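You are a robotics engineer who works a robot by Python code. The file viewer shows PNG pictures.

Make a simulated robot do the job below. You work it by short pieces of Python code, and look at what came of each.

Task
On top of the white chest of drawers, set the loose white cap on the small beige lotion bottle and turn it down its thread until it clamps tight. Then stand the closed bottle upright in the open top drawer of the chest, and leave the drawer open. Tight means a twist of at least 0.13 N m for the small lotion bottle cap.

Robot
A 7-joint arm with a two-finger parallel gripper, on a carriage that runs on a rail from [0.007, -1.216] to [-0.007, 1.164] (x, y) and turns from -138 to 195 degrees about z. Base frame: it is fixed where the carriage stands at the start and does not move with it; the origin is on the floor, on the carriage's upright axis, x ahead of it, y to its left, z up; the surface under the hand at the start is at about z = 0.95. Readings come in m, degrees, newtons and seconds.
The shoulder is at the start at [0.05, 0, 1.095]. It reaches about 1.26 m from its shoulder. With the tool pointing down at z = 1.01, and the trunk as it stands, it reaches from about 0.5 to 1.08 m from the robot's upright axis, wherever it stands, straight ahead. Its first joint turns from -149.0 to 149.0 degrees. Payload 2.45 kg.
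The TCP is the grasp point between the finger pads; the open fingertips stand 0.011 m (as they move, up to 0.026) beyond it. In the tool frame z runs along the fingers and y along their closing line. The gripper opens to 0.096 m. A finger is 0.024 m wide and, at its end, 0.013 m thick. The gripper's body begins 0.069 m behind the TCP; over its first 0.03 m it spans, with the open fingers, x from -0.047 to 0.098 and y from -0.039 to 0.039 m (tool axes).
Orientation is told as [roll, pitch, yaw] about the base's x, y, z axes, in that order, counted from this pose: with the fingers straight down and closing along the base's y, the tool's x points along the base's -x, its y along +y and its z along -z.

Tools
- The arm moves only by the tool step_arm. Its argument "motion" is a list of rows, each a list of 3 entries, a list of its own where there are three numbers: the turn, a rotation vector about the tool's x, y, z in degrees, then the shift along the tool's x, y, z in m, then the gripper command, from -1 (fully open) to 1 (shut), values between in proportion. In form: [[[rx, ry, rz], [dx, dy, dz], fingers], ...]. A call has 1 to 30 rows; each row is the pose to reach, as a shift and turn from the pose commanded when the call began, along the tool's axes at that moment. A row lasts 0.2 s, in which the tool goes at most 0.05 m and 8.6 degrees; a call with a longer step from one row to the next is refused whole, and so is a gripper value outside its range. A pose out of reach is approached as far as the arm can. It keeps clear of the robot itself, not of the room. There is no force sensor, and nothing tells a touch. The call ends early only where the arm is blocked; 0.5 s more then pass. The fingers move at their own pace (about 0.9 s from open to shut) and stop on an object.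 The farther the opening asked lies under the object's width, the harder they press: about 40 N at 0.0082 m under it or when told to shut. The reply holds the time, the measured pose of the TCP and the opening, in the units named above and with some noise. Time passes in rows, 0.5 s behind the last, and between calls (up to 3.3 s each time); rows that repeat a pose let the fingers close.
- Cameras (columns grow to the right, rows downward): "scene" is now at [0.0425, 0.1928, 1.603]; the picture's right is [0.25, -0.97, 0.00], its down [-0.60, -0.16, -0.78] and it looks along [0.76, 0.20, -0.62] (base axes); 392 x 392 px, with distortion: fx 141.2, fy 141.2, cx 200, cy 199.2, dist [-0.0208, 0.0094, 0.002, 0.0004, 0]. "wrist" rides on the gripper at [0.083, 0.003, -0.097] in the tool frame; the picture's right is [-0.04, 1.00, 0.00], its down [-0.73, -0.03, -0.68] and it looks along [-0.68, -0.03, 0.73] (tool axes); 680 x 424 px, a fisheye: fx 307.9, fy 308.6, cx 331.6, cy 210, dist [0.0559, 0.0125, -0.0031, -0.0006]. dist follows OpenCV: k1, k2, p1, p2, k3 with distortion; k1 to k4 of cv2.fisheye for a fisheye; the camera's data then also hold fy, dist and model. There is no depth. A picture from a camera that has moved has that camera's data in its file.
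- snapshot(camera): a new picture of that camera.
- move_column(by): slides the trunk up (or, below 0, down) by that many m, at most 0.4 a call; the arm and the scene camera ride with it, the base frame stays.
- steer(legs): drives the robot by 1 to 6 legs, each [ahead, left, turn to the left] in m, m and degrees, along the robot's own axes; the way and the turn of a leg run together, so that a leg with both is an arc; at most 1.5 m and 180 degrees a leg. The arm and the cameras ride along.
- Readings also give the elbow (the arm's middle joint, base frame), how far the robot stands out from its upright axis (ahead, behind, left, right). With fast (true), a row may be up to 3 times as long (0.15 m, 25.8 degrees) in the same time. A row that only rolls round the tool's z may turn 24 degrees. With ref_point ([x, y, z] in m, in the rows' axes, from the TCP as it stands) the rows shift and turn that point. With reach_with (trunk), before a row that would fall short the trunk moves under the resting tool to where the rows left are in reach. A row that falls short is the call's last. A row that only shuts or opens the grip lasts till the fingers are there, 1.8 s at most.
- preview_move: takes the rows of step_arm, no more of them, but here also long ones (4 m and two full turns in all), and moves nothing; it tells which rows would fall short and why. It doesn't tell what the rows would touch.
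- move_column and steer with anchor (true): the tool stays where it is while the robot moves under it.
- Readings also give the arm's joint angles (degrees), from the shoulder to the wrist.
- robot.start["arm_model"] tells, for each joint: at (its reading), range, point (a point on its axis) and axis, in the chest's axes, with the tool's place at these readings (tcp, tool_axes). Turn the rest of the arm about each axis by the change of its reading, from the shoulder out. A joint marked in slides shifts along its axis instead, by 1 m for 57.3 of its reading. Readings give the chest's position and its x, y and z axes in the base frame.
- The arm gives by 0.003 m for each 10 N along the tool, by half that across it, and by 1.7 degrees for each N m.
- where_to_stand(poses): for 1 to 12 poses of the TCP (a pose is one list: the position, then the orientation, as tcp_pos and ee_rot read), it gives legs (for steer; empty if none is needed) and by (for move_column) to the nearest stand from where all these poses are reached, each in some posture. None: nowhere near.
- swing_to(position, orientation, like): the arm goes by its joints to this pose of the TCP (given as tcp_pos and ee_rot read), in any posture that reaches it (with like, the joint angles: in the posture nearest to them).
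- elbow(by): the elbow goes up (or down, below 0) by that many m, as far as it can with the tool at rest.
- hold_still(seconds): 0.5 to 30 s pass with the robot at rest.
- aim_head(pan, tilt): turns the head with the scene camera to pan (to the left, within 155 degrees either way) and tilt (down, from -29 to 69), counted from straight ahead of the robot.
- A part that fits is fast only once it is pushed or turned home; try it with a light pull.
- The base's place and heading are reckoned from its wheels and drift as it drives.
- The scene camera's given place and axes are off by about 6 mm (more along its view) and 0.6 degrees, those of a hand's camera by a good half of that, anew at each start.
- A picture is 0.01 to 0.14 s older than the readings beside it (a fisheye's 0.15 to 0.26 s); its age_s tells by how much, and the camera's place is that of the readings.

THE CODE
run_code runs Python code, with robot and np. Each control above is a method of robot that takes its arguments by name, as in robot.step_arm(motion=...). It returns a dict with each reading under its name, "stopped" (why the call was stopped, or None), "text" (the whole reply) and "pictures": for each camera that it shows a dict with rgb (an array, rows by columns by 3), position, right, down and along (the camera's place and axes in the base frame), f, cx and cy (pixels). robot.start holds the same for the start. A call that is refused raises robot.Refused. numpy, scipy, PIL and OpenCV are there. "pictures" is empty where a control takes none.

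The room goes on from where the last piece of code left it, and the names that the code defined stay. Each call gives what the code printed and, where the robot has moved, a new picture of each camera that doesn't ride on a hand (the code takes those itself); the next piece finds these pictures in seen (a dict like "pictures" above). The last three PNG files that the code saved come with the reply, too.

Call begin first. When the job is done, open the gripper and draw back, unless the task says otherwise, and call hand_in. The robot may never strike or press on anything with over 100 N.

Request:
begin()

```text
The code runs in /workdir/runs/start0.
clock: 0.0
tcp_pos: [0.9049, 0.1246, 1.1526]
ee_rot: [-0.1, 0.0, 0.0]
grip_width: 0.0959
joint angles: [-8.3, 107.6, 12.8, 12.8, 0.0, -107.6, 8.3]
elbow: [0.8077, 0.1116, 1.3371]
trunk travel left (down, up): [-0.6, 0.11]
robot x, y, heading: [-0.0037, -0.001, 0.1]
stands out: [0.952, 0.219, 1.375, 1.426]
chest position: [0.0005, 0.0007, 1.0941]
chest axes: [[1.0, 0.0, 0.0], [0.0, 1.0, 0.0], [0.0, 0.0, 1.0]]
head pan, tilt: [14.6, 38.6]
at 0 s; pictures: scene
```

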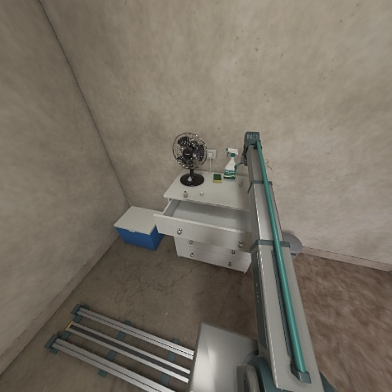

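```python
import numpy as np, cv2
from PIL import Image
print({k:v for k,v in robot.start.items() if k not in('pictures',)})
for c in ['scene','wrist']:
    r=robot.snapshot(camera=c)
    p=r['pictures'][c]
    print({k:v for k,v in p.items() if k!='rgb'})
    im=Image.fromarray(p['rgb'])
    if c=='scene':
        im.crop((130,110,290,270)).resize((960,960),Image.BICUBIC).save('scene_crop.png')
    else:
        im.resize((1360,848),Image.BICUBIC).save('wrist.png')
print(r['text'])
```

```text
{'stopped': None, 'text': 'clock: 0.0\ntcp_pos: [0.9049, 0.1246, 1.1526]\nee_rot: [-0.1, 0.0, 0.0]\ngrip_width: 0.0959\njoint angles: [-8.3, 107.6, 12.8, 12.8, 0.0, -107.6, 8.3]\nelbow: [0.8077, 0.1116, 1.3371]\ntrunk travel left (down, up): [-0.6, 0.11]\nrobot x, y, heading: [-0.0037, -0.001, 0.1]\nstands out: [0.952, 0.219, 1.375, 1.426]\nchest position: [0.0005, 0.0007, 1.0941]\nchest axes: [[1.0, 0.0, 0.0], [0.0, 1.0, 0.0], [0.0, 0.0, 1.0]]\nhead pan, tilt: [14.6, 38.6]', 'clock': 0.0, 'tcp_pos': [0.9049, 0.1246, 1.1526], 'ee_rot': [-0.1, 0.0, 0.0], 'grip_width': 0.0959, 'joint angles': [-8.3, 107.6, 12.8, 12.8, 0.0, -107.6, 8.3], 'elbow': [0.8077, 0.1116, 1.3371], 'trunk travel left (down, up)': [-0.6, 0.11], 'robot x, y, heading': [-0.0037, -0.001, 0.1], 'stands out': [0.952, 0.219, 1.375, 1.426], 'chest position': [0.0005, 0.0007, 1.0941], 'chest axes': [[1.0, 0.0, 0.0], [0.0, 1.0, 0.0], [0.0, 0.0, 1.0]], 'head pan, tilt': [14.6, 38.6], 'arm_model': {'at': [-8.31, 107.61, 12.78, 12.78, 0.0, -107.61, 8.3], 'range': [[-147.0, 147.0], [38.0, 138.0], [0.0, 17.0], [0.0, 17.0], [-164.0, 164.0], [-115.0, 115.0], [-172.0, 172.0]], 'point': [[0.05, 0.0, -0.13], [0.05, 0.0, 0.0], [0.5811, 0.0775, 0.1704], [0.8104, 0.111, 0.244], [0.8104, 0.111, 0.244], [0.9047, 0.1248, 0.2742], [0.9047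, 0.1248, 0.2092]], 'axis': [[0.0, 0.0, -1.0], [0.1445, -0.9895, 0.0], [0.9431, 0.1377, 0.3026], [0.9431, 0.1377, 0.3026], [0.9431, 0.1377, 0.3026], [0.1444, -0.9895, 0.0001], [0.0001, 0.0, -1.0]], 'slides': [False, False, True, True, False, False, False], 'tcp': [0.9047, 0.1248, 0.0576], 'tool_axes': [[-1.0, 0.0, -0.0001], [0.0, 1.0, 0.0], [0.0001, 0.0, -1.0]]}}
{'position': array([0.0425, 0.1928, 1.603 ]), 'right': array([ 0.2513, -0.9679,  0.    ]), 'down': array([-0.6043, -0.1569, -0.7812]), 'along': array([ 0.7561,  0.1963, -0.6243]), 'f': 141.2, 'cx': 200.0, 'cy': 199.2, 'fy': 141.2, 'dist': array([-0.0208,  0.0094,  0.002 ,  0.0004,  0.    ]), 'model': 'radial', 'age_s': 0.044}
{'position': array([0.8219, 0.1284, 1.2482]), 'right': array([3.950e-02, 9.992e-01, 4.000e-04]), 'down': array([ 0.7333, -0.0293,  0.6793]), 'along': array([ 0.6787, -0.0266, -0.7339]), 'f': 307.9, 'cx': 331.6, 'cy': 210.0, 'fy': 308.6, 'dist': array([ 0.0559,  0.0125, -0.0031, -0.0006]), 'model': 'fisheye', 'age_s': 0.225}
taken
at 0 s; pictures: scene_crop.png, wrist.png
```

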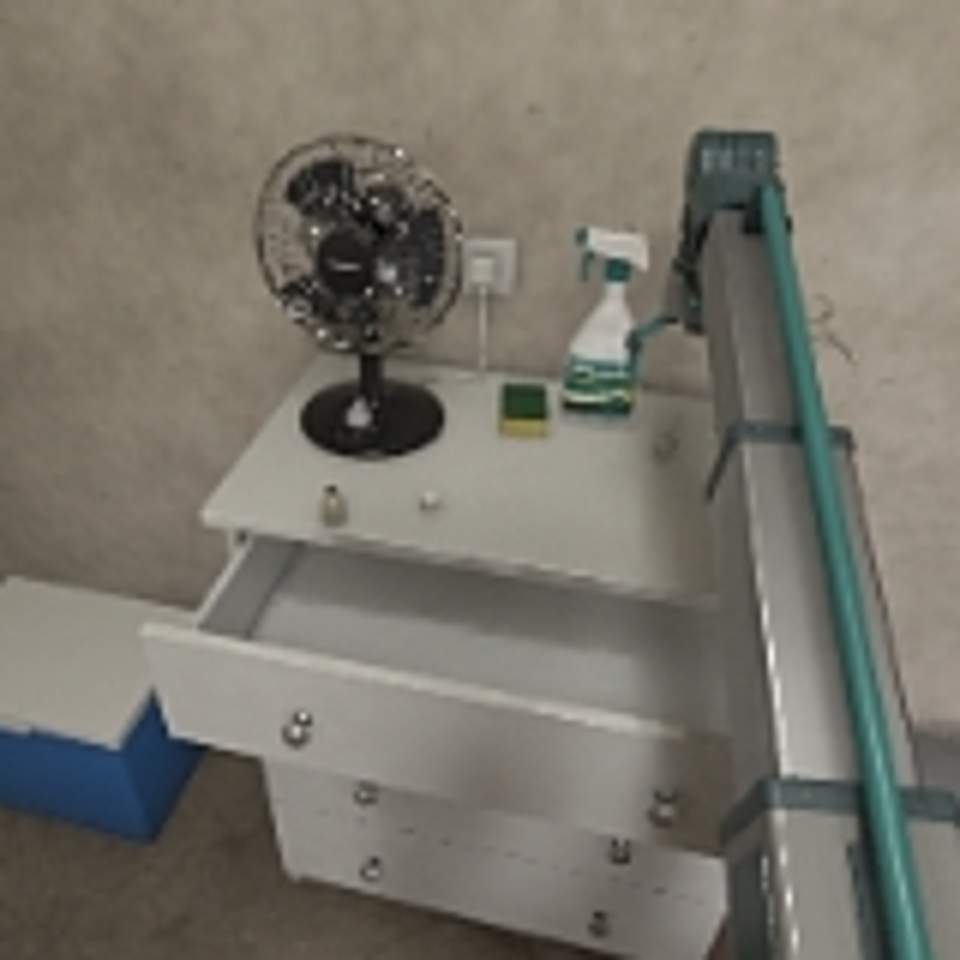

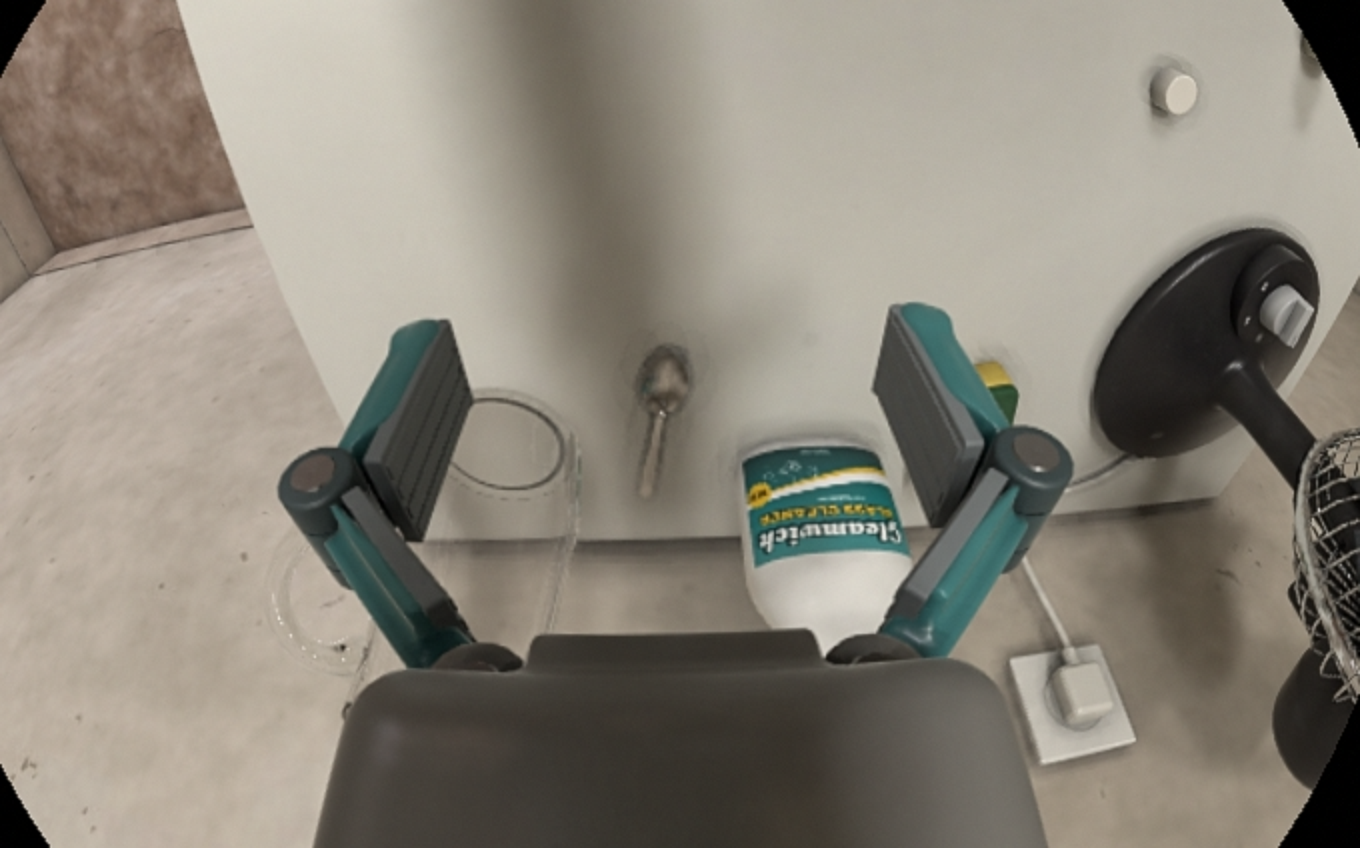

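```python
from scipy.spatial.transform import Rotation as Ro
R0=np.diag([-1.,1,-1])
def Rof(rpy): return Ro.from_euler('xyz',rpy,degrees=True).as_matrix()@R0
def ray(p,u,v):
    K=np.array([[p['f'],0,p['cx']],[0,p.get('fy',p['f']),p['cy']],[0,0,1.]])
    pt=np.array([[[u,v]]],float)
    if p['model']=='fisheye':
        xd=(u-K[0,2])/K[0,0]; yd=(v-K[1,2])/K[1,1]; td=np.hypot(xd,yd); k=p['dist']; t=td
        for i in range(30):
            f=t*(1+k[0]*t**2+k[1]*t**4+k[2]*t**6+k[3]*t**8)-td
            t-=f/(1+3*k[0]*t**2+5*k[1]*t**4+7*k[2]*t**6+9*k[3]*t**8)
        s=np.sin(t)/max(td,1e-9); c=np.array([xd*s,yd*s,np.cos(t)])
    else:
        n=cv2.undistortPoints(pt,K,np.array(p['dist']))[0,0]; c=np.array([n[0],n[1],1.])
    d=c[0]*p['right']+c[1]*p['down']+c[2]*p['along']
    return np.array(p['position']),d/np.linalg.norm(d)
def proj(p,X):
    X=np.atleast_2d(X)-p['position']
    c=np.stack([X@p['right'],X@p['down'],X@p['along']],1)
    k=p['dist']
    if p['model']=='fisheye':
        r=np.hypot(c[:,0],c[:,1]); t=np.arctan2(r,c[:,2]); td=t*(1+k[0]*t**2+k[1]*t**4+k[2]*t**6+k[3]*t**8)
        x=c[:,0]/r*td;y=c[:,1]/r*td
        return np.stack([x*p['f']+p['cx'],y*p['fy']+p['cy']],1)
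    K=np.array([[p['f'],0,p['cx']],[0,p['fy'],p['cy']],[0,0,1.]])
    return cv2.projectPoints(c,np.zeros(3),np.zeros(3),K,np.array(k))[0][:,0]
def onz(p,u,v,z):
    o,d=ray(p,u,v); return o+d*(z-o[2])/d[2]
def tri(obs):
    A=np.zeros((3,3));b=np.zeros(3);rs=[ray(*o) for o in obs]
    for o,d in rs:
        M=np.eye(3)-np.outer(d,d);A+=M;b+=M@o
    X=np.linalg.solve(A,b)
    return X,[float(np.linalg.norm(np.cross(X-o,d))) for o,d in rs]
S0=robot.start['pictures']['scene']; W0=p
def sc(x,y): return (130+(x+.5)/6-.5,110+(y+.5)/6-.5)
print('cap',tri([(S0,*sc(430,497)),(W0,1181/2,92/2)]))
print('fan knob',tri([(S0,*sc(360,410)),(W0,1290/2,315/2)]))
for n,q in dict(bottle=(334,522),FL=(201,516),FR=(718,601),BL=(322,355),drFL=(143,628),drFR=(722,742)).items(): print(n,onz(S0,*sc(*q),0.95))
```

```text
cap (array([0.86664611, 0.3917564 , 0.98017066]), [0.009404500692977033, 0.009404500692977111])
fan knob (array([0.97763792, 0.51840342, 1.01729502]), [0.013355526866906315, 0.013355526866906246])
bottle [0.83605268 0.51444354 0.95      ]
FL [0.80544438 0.68336438 0.95      ]
FR [0.80670571 0.0458504  0.95      ]
BL [1.27129432 0.68799577 0.95      ]
drFL [0.60416166 0.65392363 0.95      ]
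drFR [0.6042903  0.04462938 0.95      ]
at 0 s; pictures: none, as the robot has not moved
```

```python
ST={}
def upd(r):
    ST['r']=r
    if 'tcp_pos' in r:
        ST['p']=np.array(r['tcp_pos']);ST['rpy']=np.array(r['ee_rot']);ST['R']=Rof(r['ee_rot'])
    return r
def brief(r=None):
    r=r or ST['r']
    print('t',r.get('clock'),'tcp',r.get('tcp_pos'),'rot',r.get('ee_rot'),'w',r.get('grip_width'),'q',r.get('joint angles'),'stop',r.get('stopped'))
CMD={'p':np.array(robot.start['tcp_pos']),'R':Rof(robot.start['ee_rot']),'g':-1.}
def sync():
    CMD['p']=ST['p'].copy();CMD['R']=ST['R'].copy()
def rows_for(poses):
    rows=[]
    for P,R,g in poses:
        rv=Ro.from_matrix(CMD['R'].T@R).as_rotvec(degrees=True)
        rows.append([rv.tolist(),(CMD['R'].T@(P-CMD['p'])).tolist(),float(g)])
    return rows
def run(poses,**kw):
    r=upd(robot.step_arm(motion=rows_for(poses),**kw))
    CMD['p'],CMD['R'],CMD['g']=np.array(poses[-1][0]),poses[-1][1],poses[-1][2]
    if r['stopped']: print('STOPPED',r['stopped']); print(r['text'])
    return r
def go(P=None,rpy=None,g=None,step=0.025,astep=6,hold=1,R=None,quiet=False):
    P=CMD['p'].copy() if P is None else np.array(P,float)
    if R is None: R=CMD['R'] if rpy is None else Rof(rpy)
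    g=CMD['g'] if g is None else g
    rv=Ro.from_matrix(CMD['R'].T@R).as_rotvec()
    n=int(max(1,np.ceil(np.linalg.norm(P-CMD['p'])/step),np.ceil(np.degrees(np.linalg.norm(rv))/astep)))
    p0,Rs=CMD['p'].copy(),CMD['R'].copy()
    poses=[(p0+(P-p0)*i/n,Rs@Ro.from_rotvec(rv*i/n).as_matrix(),g) for i in range(1,n+1)]+[(P,R,g)]*hold
    for i in range(0,len(poses),30):
        r=run(poses[i:i+30])
        if r['stopped']: break
    if not quiet: brief(r)
    return r
def snap(c='wrist',save=None,crop=None,k=2):
    p=robot.snapshot(camera=c)['pictures'][c]
    if save: show(p,save,crop,k)
    return p
def show(p,save,crop=None,k=2):
    im=Image.fromarray(p['rgb'])
    if crop: im=im.crop(crop)
    im.resize((im.width*k,im.height*k),Image.BICUBIC).save(save)
r=go([0.76,0.125,1.15],[0,0,0])
print(r['text'], r['pictures'].keys())
r=upd(robot.steer(legs=[[0,0.32,0]]));print(r['text']);sync()
W1=snap(save='w.png')
S1=snap('scene','s.png',(130,110,290,270),6)
```

```text
t 1.8 tcp [0.7585, 0.124, 1.1489] rot [-0.1, -0.1, 0.0] w 0.0959 q [-10.0, 110.6, 8.8, 8.8, 0.0, -110.5, 9.9] stop None
clock: 1.8
tcp_pos: [0.7585, 0.124, 1.1489]
ee_rot: [-0.1, -0.1, 0.0]
grip_width: 0.0959
joint angles: [-10.0, 110.6, 8.8, 8.8, 0.0, -110.5, 9.9]
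elbow: [0.6641, 0.1066, 1.3283]
joints allow a turn about the tool's z of: [160.0, -180.0]
trunk travel left (down, up): [-0.6, 0.11]
robot x, y, heading: [-0.0037, -0.001, 0.1]
stands out: [0.806, 0.219, 1.375, 1.426]
chest position: [0.0006, 0.0007, 1.0941]
chest axes: [[1.0, 0.0, -0.0001], [0.0, 1.0, 0.0], [0.0001, 0.0, 1.0]]
head pan, tilt: [14.6, 38.6] dict_keys([])
clock: 4.2
tcp_pos: [0.7576, 0.4504, 1.1493]
ee_rot: [-0.1, 0.0, 0.0]
grip_width: 0.0959
joint angles: [-10.0, 110.6, 8.9, 8.9, 0.0, -110.6, 10.0]
elbow: [0.6645, 0.4333, 1.3292]
trunk travel left (down, up): [-0.6, 0.11]
robot x, y, heading: [0.0036, 0.3289, 0.0]
stands out: [0.806, 0.218, 1.05, 1.752]
chest position: [-0.0018, 0.3252, 1.093]
chest axes: [[1.0, 0.0001, 0.0], [-0.0001, 1.0, -0.0002], [0.0, 0.0002, 1.0]]
head pan, tilt: [14.6, 38.6]
at 4 s; pictures: scene, w.png, s.png
```

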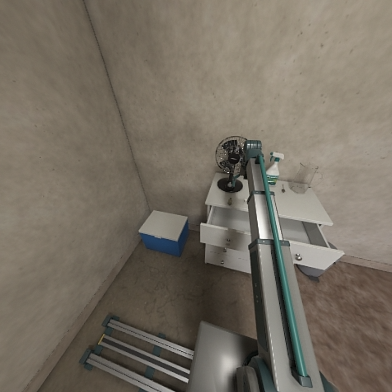

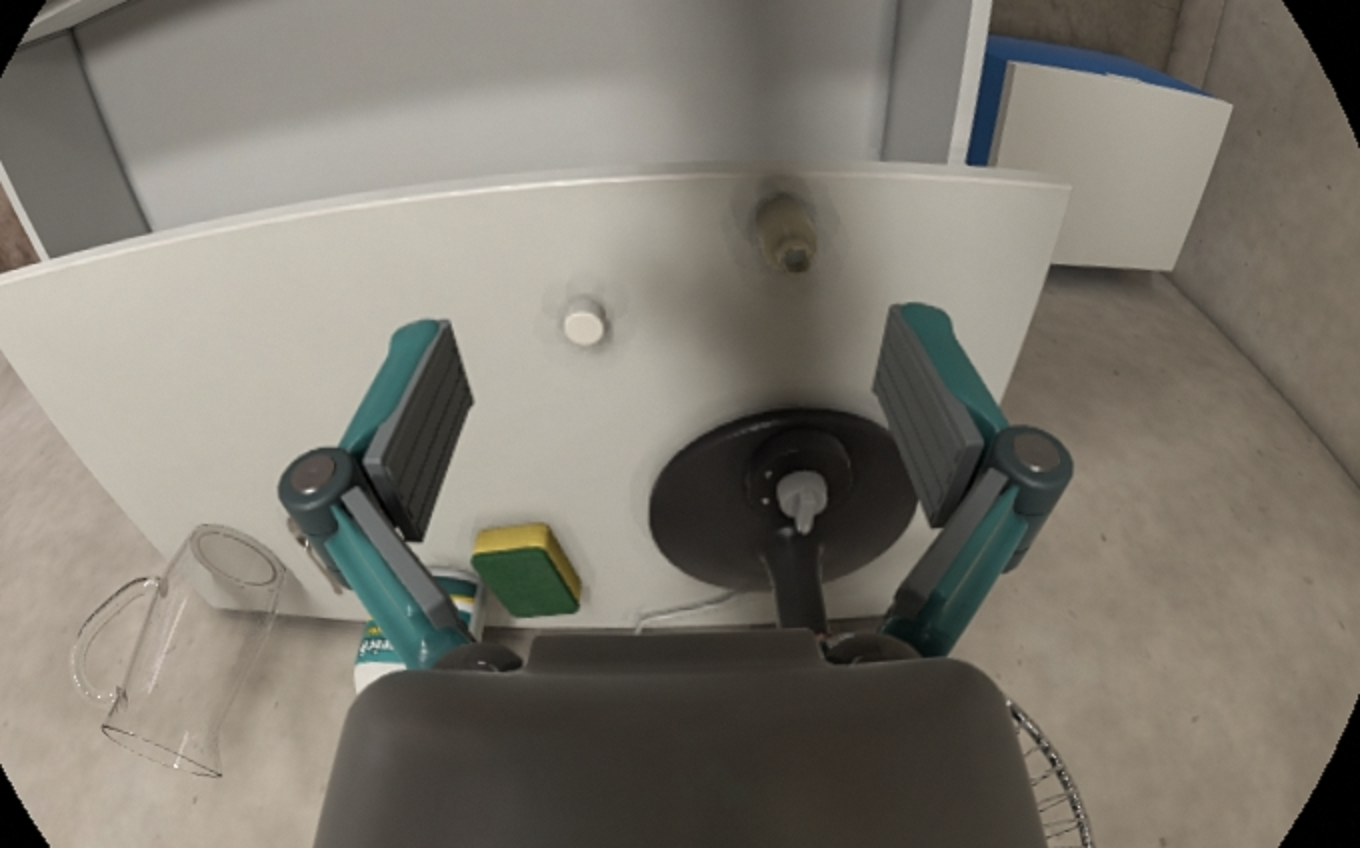

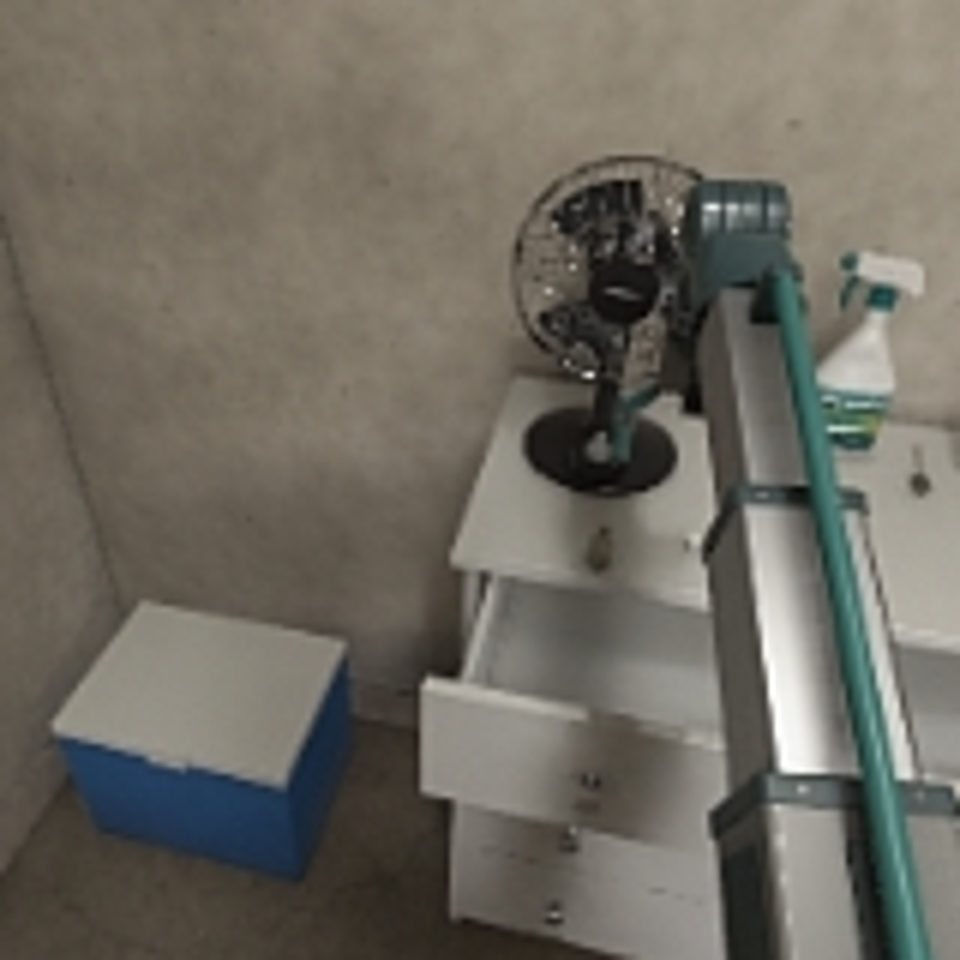

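```python
print('cap top',tri([(W1,584/2,327/2),(W0,1181/2,92/2)]))
print('fan hub',tri([(S0,*sc(345,265)),(S1,*sc(623,293))]))
print('fan top',tri([(S0,*sc(340,135)),(S1,*sc(632,158))]))
print('fan knob',tri([(W1,805/2,510/2),(W0,1297/2,322/2)]))
go([0.76,0.47,1.07],[0,0,0])
W2=snap(save='w2.png')
go([0.77,0.53,1.04],[0,0,0])
W3=snap(save='w3.png')
```

```text
cap top (array([0.86673393, 0.40157712, 0.95751249]), [0.0008804246852585965, 0.0008804246852585643])
fan hub (array([0.97371108, 0.52984223, 1.22940618]), [0.0006466891354789312, 0.0006466891354787741])
fan top (array([1.01524131, 0.54212023, 1.36259268]), [0.0019437089615460207, 0.0019437089615458381])
fan knob (array([0.98060831, 0.53254737, 1.00202133]), [0.0006152471162682825, 0.0006152471162684148])
t 5.4 tcp [0.7597, 0.4725, 1.0709] rot [-0.1, 0.0, 0.0] w 0.0959 q [-11.6, 104.8, 8.3, 8.3, 0.0, -104.8, 11.6] stop None
t 6.6 tcp [0.7708, 0.5313, 1.0411] rot [-0.2, 0.0, 0.0] w 0.0959 q [-15.9, 102.2, 8.8, 8.8, -0.1, -102.2, 15.9] stop None
at 7 s; pictures: scene, w2.png, w3.png
```

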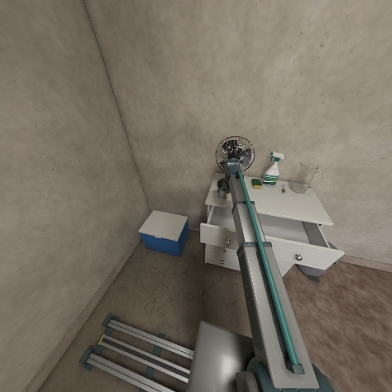

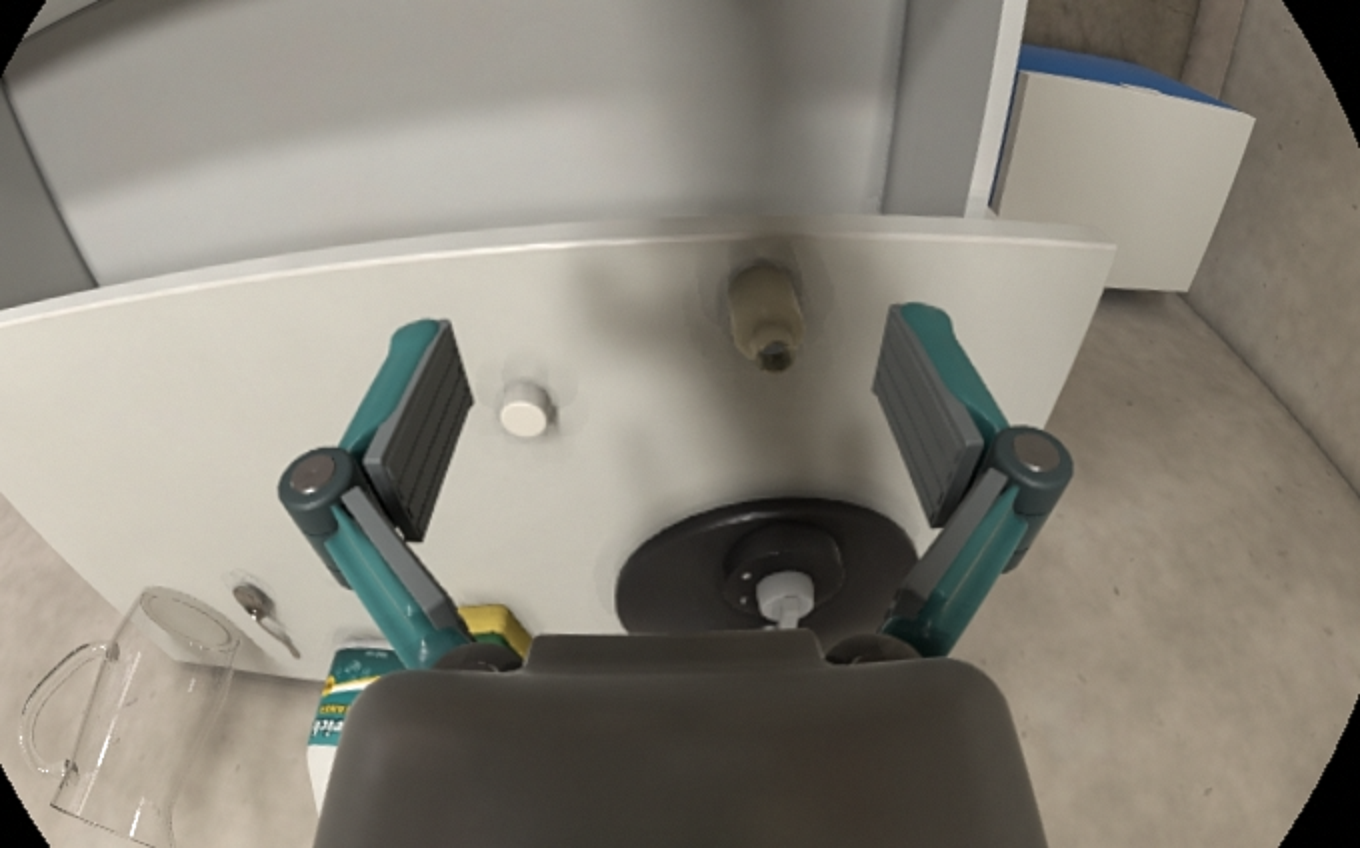

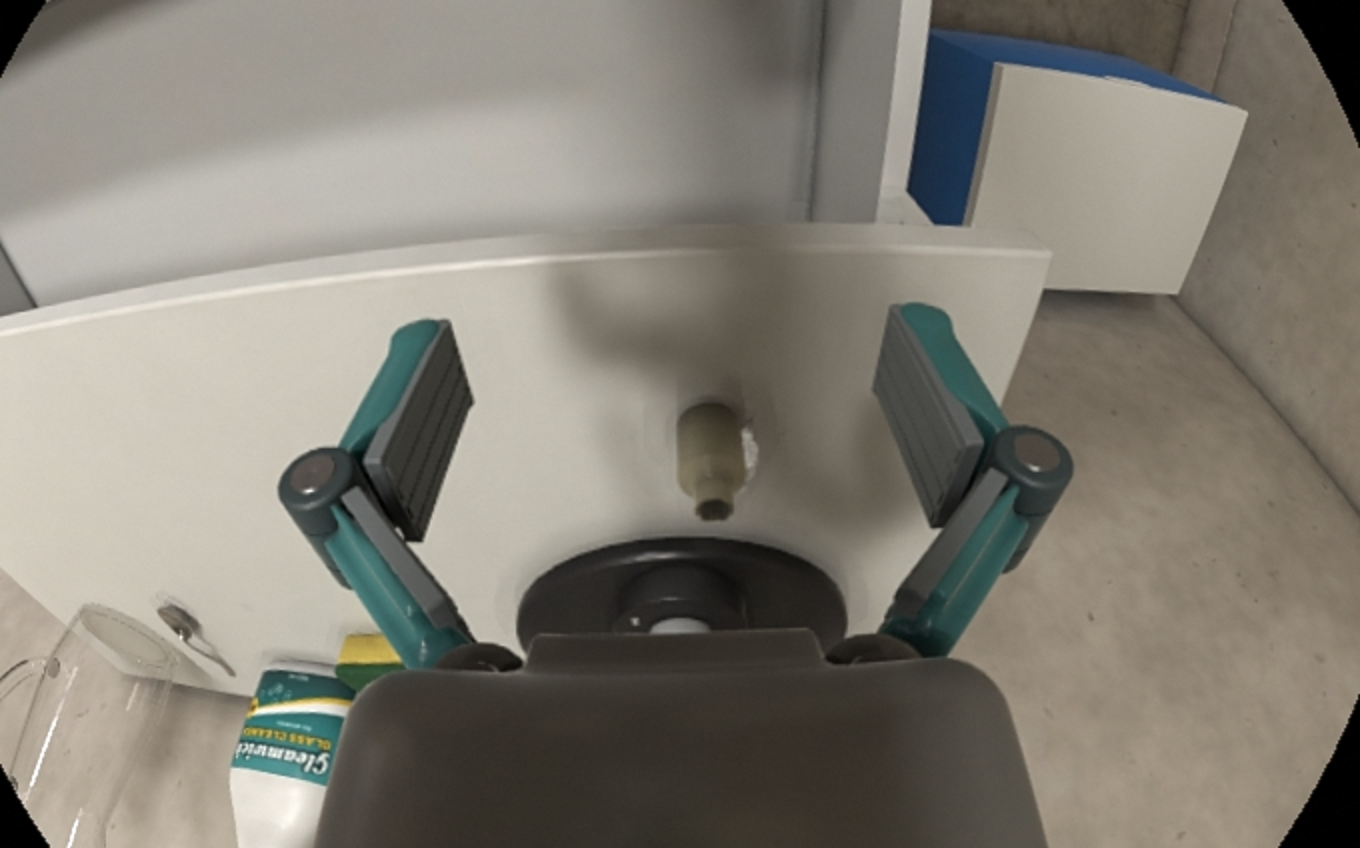

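```python
print('cap top',tri([(W1,584/2,327/2),(W2,524/2,418/2)]))
Xb,e=tri([(W1,796/2,260/2),(W2,775/2,357/2)]);print('mouth',Xb,e)
print('proj cap in W3',proj(W3,[0.867,0.4016,0.9575])*2,'mouth',proj(W3,Xb)*2)
print('mouth W3 on z',onz(W3,714/2,509/2,Xb[2]))
W4=snap(save='w4.png')
show(W4,'w4c.png',(300,170,420,290),8)
S2=snap('scene','s.png',(190,150,290,250),9)
```

```text
cap top (array([0.87689412, 0.39868317, 0.94310022]), [0.0006905634776105738, 0.0006905634776106389])
mouth [0.81946907 0.51417604 0.97494715] [0.0003689167013379284, 0.0003689167013377908]
proj cap in W3 [[381.76946962 453.69939131]] mouth [[620.92368342 386.87103612]]
mouth W3 on z [0.88621531 0.54704092 0.97494715]
at 7 s; pictures: w4.png, w4c.png, s.png
```

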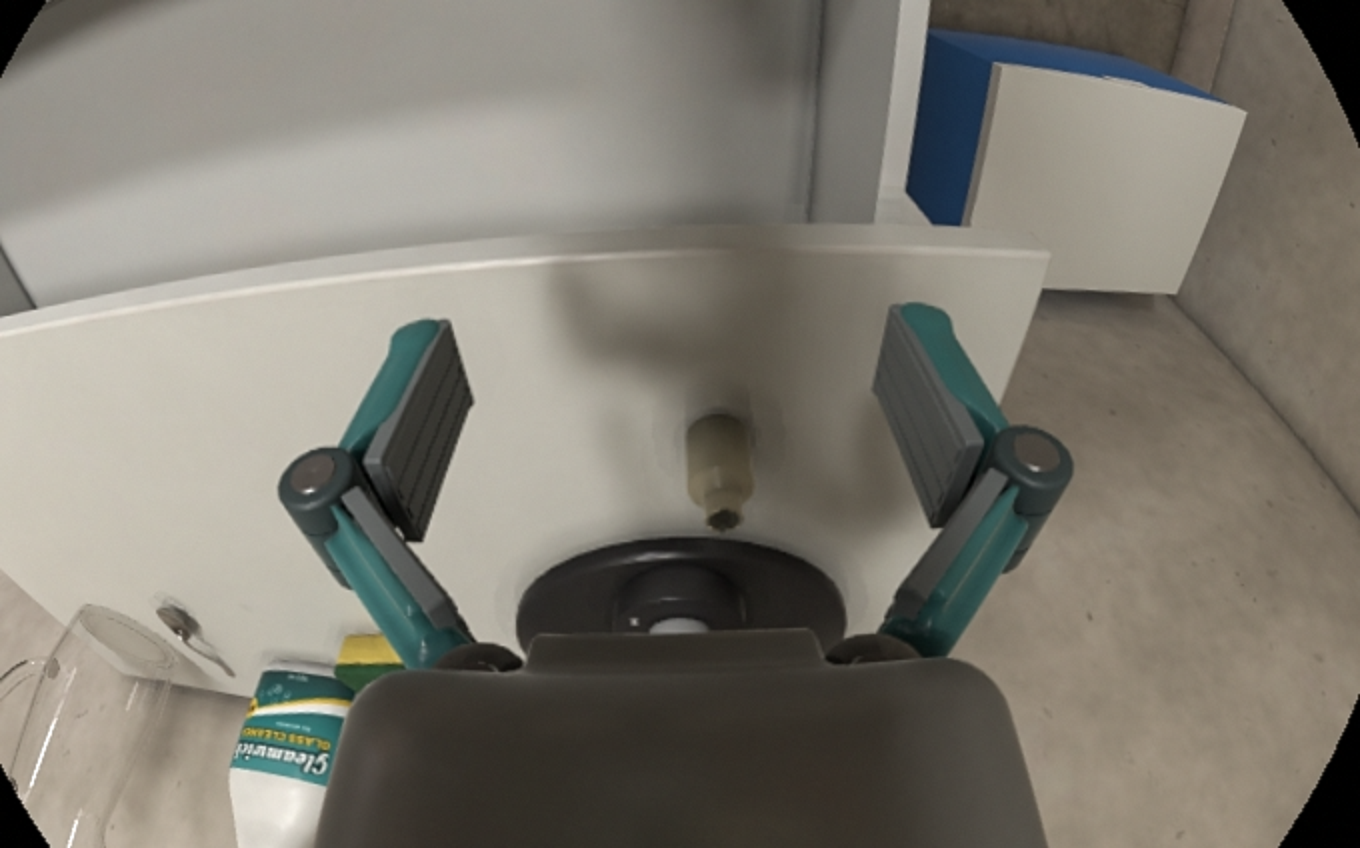

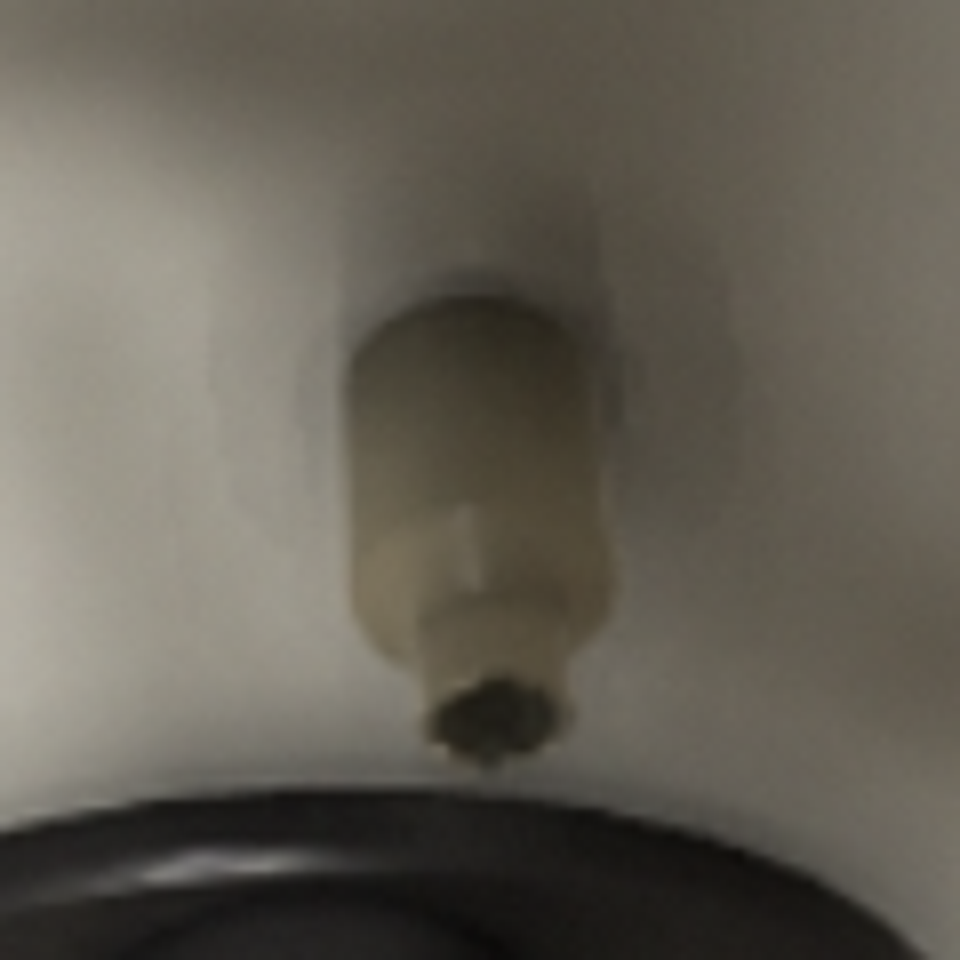

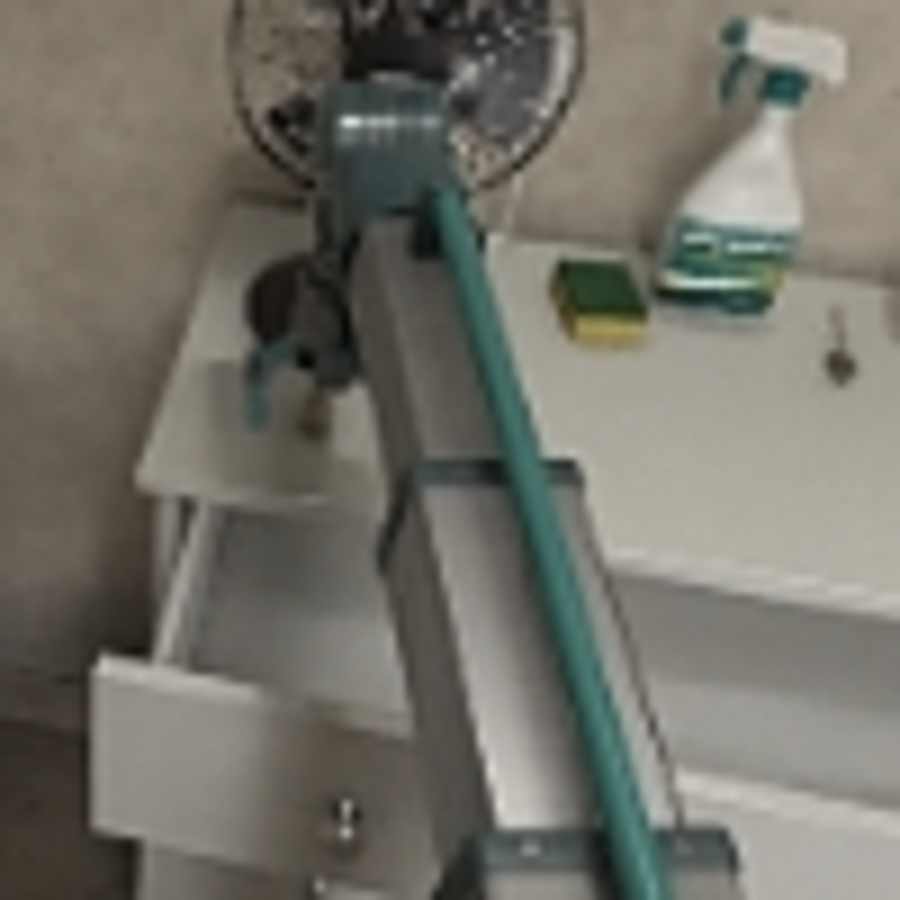

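```python
upd(robot.hold_still(seconds=3))
W5=snap()
go([0.76,0.47,1.07],[0,0,0],hold=3)
W6=snap(save='w6.png')
upd(robot.hold_still(seconds=3))
W7=snap()
print(np.abs(W5['rgb'][190:280,330:390].astype(int)-W4['rgb'][190:280,330:390]).mean(),np.abs(W7['rgb'].astype(int)-W6['rgb']).mean())
show(W5,'w5c.png',(300,170,420,290),8)
```

```text
t 11.7 tcp [0.7599, 0.4719, 1.0714] rot [-0.1, 0.0, 0.0] w 0.0959 q [-11.5, 104.8, 8.4, 8.4, 0.0, -104.8, 11.5] stop None
1.2480864197530863 9.822723594154644
at 15 s; pictures: scene, w6.png, w5c.png
```

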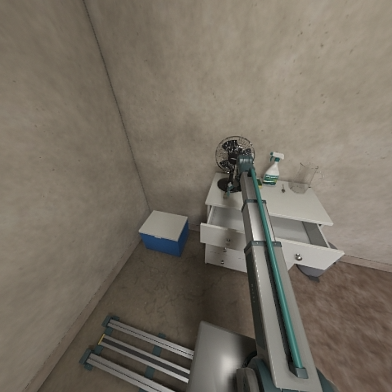

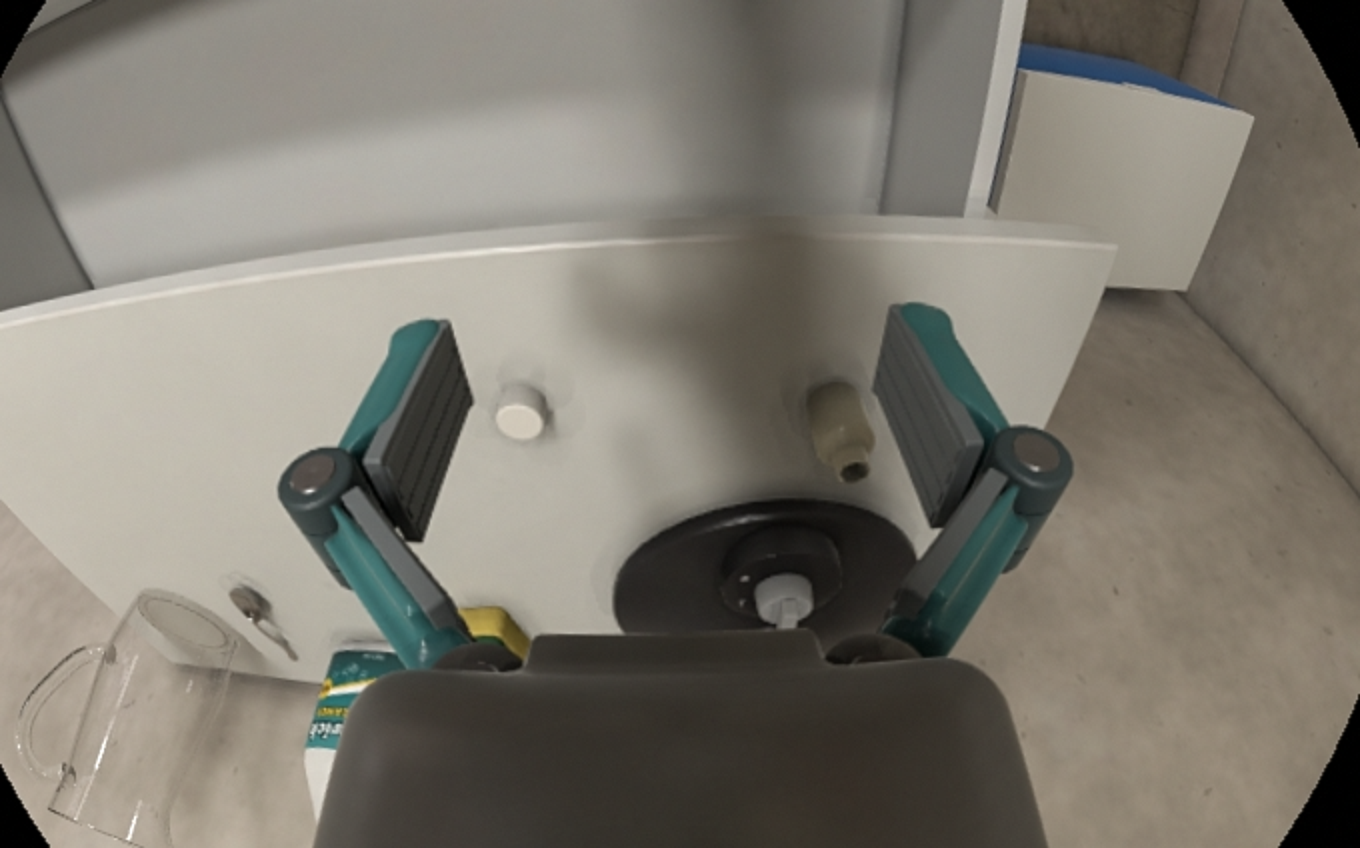

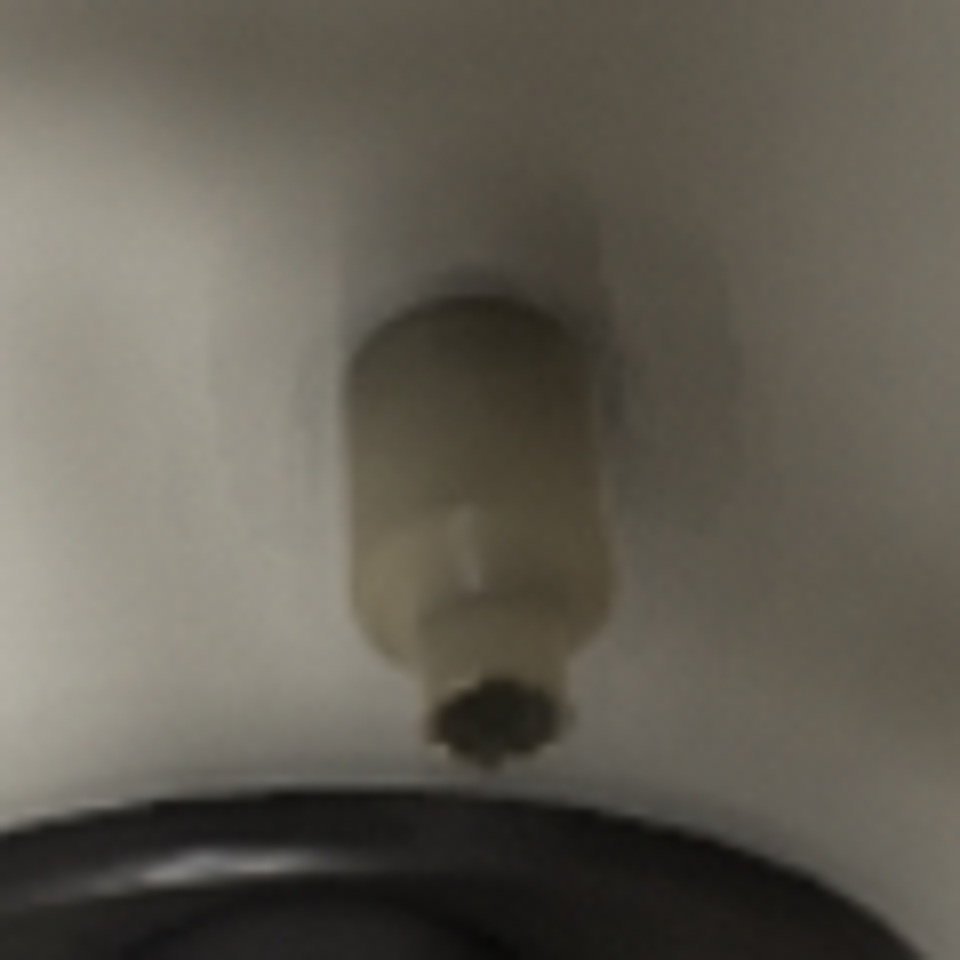

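```python
V=[]
def view(name=None):
    r=upd(robot.hold_still(seconds=0.5))
    p=snap(); p=dict(p); p['tcp']=ST['p'].copy(); p['R']=ST['R'].copy(); p['w']=r['grip_width']
    return p
for P,rpy in [([0.76,0.47,1.07],[0,0,0]),([0.78,0.47,1.16],[0,0,0]),([0.79,0.42,1.10],[0,0,35]),([0.80,0.34,1.08],[0,0,70]),([0.79,0.40,1.04],[0,0,0]),([0.79,0.52,1.09],[0,0,-35]),([0.79,0.60,1.09],[0,0,-70]),([0.78,0.47,1.06],[0,-20,0])]:
    go(P,rpy,hold=2); V.append(view())
def sheet(ims,name,cols=2):
    w,h=ims[0].size; rows=(len(ims)+cols-1)//cols
    S=Image.new('RGB',(w*cols,h*rows))
    for i,im in enumerate(ims): S.paste(im,((i%cols)*w,(i//cols)*h))
    S.save(name)
sheet([Image.fromarray(v['rgb']) for v in V[:4]],'a.png');sheet([Image.fromarray(v['rgb']) for v in V[4:]],'b.png')
for v in V:
    print(np.round(v['R'].T@(v['position']-v['tcp']),4),np.round(v['R'].T@v['along'],4),np.round(v['R'].T@v['right'],4))
```

```text
t 15.4 tcp [0.76, 0.472, 1.0713] rot [-0.1, 0.0, 0.0] w 0.0959 q [-11.5, 104.8, 8.4, 8.4, 0.0, -104.8, 11.5] stop None
t 17.2 tcp [0.7814, 0.4704, 1.1578] rot [-0.1, 0.0, 0.0] w 0.0959 q [-11.1, 110.6, 9.7, 9.7, 0.0, -110.6, 11.1] stop None
t 19.4 tcp [0.7904, 0.4201, 1.0986] rot [0.3, -0.1, 35.1] w 0.0959 q [-7.2, 106.4, 9.2, 9.2, 0.2, -106.6, -27.8] stop None
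t 21.8 tcp [0.7994, 0.3411, 1.0797] rot [0.2, 0.1, 70.1] w 0.0959 q [-1.2, 105.0, 9.1, 9.1, 0.0, -105.1, -69.0] stop None
t 25.2 tcp [0.7895, 0.4014, 1.0392] rot [0.3, 0.2, 0.0] w 0.0959 q [-5.7, 102.2, 8.7, 8.7, 0.3, -102.4, 5.7] stop None
t 27.4 tcp [0.7885, 0.5207, 1.0898] rot [-0.1, 0.0, -34.9] w 0.0959 q [-14.8, 105.4, 9.6, 9.6, 0.0, -105.6, 49.7] stop None
t 29.5 tcp [0.7905, 0.6008, 1.0906] rot [-0.2, -0.1, -69.8] w 0.0959 q [-20.3, 105.0, 10.3, 10.3, -0.1, -105.3, 90.1] stop None
t 33.2 tcp [0.7787, 0.469, 1.0579] rot [0.1, -19.9, 0.2] w 0.0959 q [-12.3, 104.0, 6.7, 6.7, -4.1, -84.6, 11.9] stop None
[ 0.0836  0.002  -0.096 ] [-0.6786 -0.0252  0.7341] [-0.0393  0.9992 -0.002 ]
[ 0.0845  0.0026 -0.0971] [-0.6795 -0.0264  0.7331] [-3.870e-02  9.992e-01  1.000e-04]
[ 0.0836  0.0045 -0.0966] [-0.6801 -0.0282  0.7325] [-4.150e-02  9.991e-01 -2.000e-04]
[ 0.083   0.0042 -0.0966] [-0.679  -0.0266  0.7338] [-0.0402  0.9992 -0.001 ]
[ 0.0821  0.0027 -0.0977] [-0.6778 -0.0242  0.7348] [-0.0374  0.9994 -0.0015]
[ 0.0812  0.0035 -0.0964] [-0.6771 -0.0268  0.7354] [-0.0396  0.9992  0.    ]
[ 0.083   0.0031 -0.0964] [-0.6785 -0.0281  0.7341] [-0.04    0.9992  0.0013]
[ 0.0803  0.0035 -0.0963] [-0.6759 -0.0289  0.7365] [-0.0415  0.9991  0.0011]
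at 34 s; pictures: scene, a.png, b.png
```

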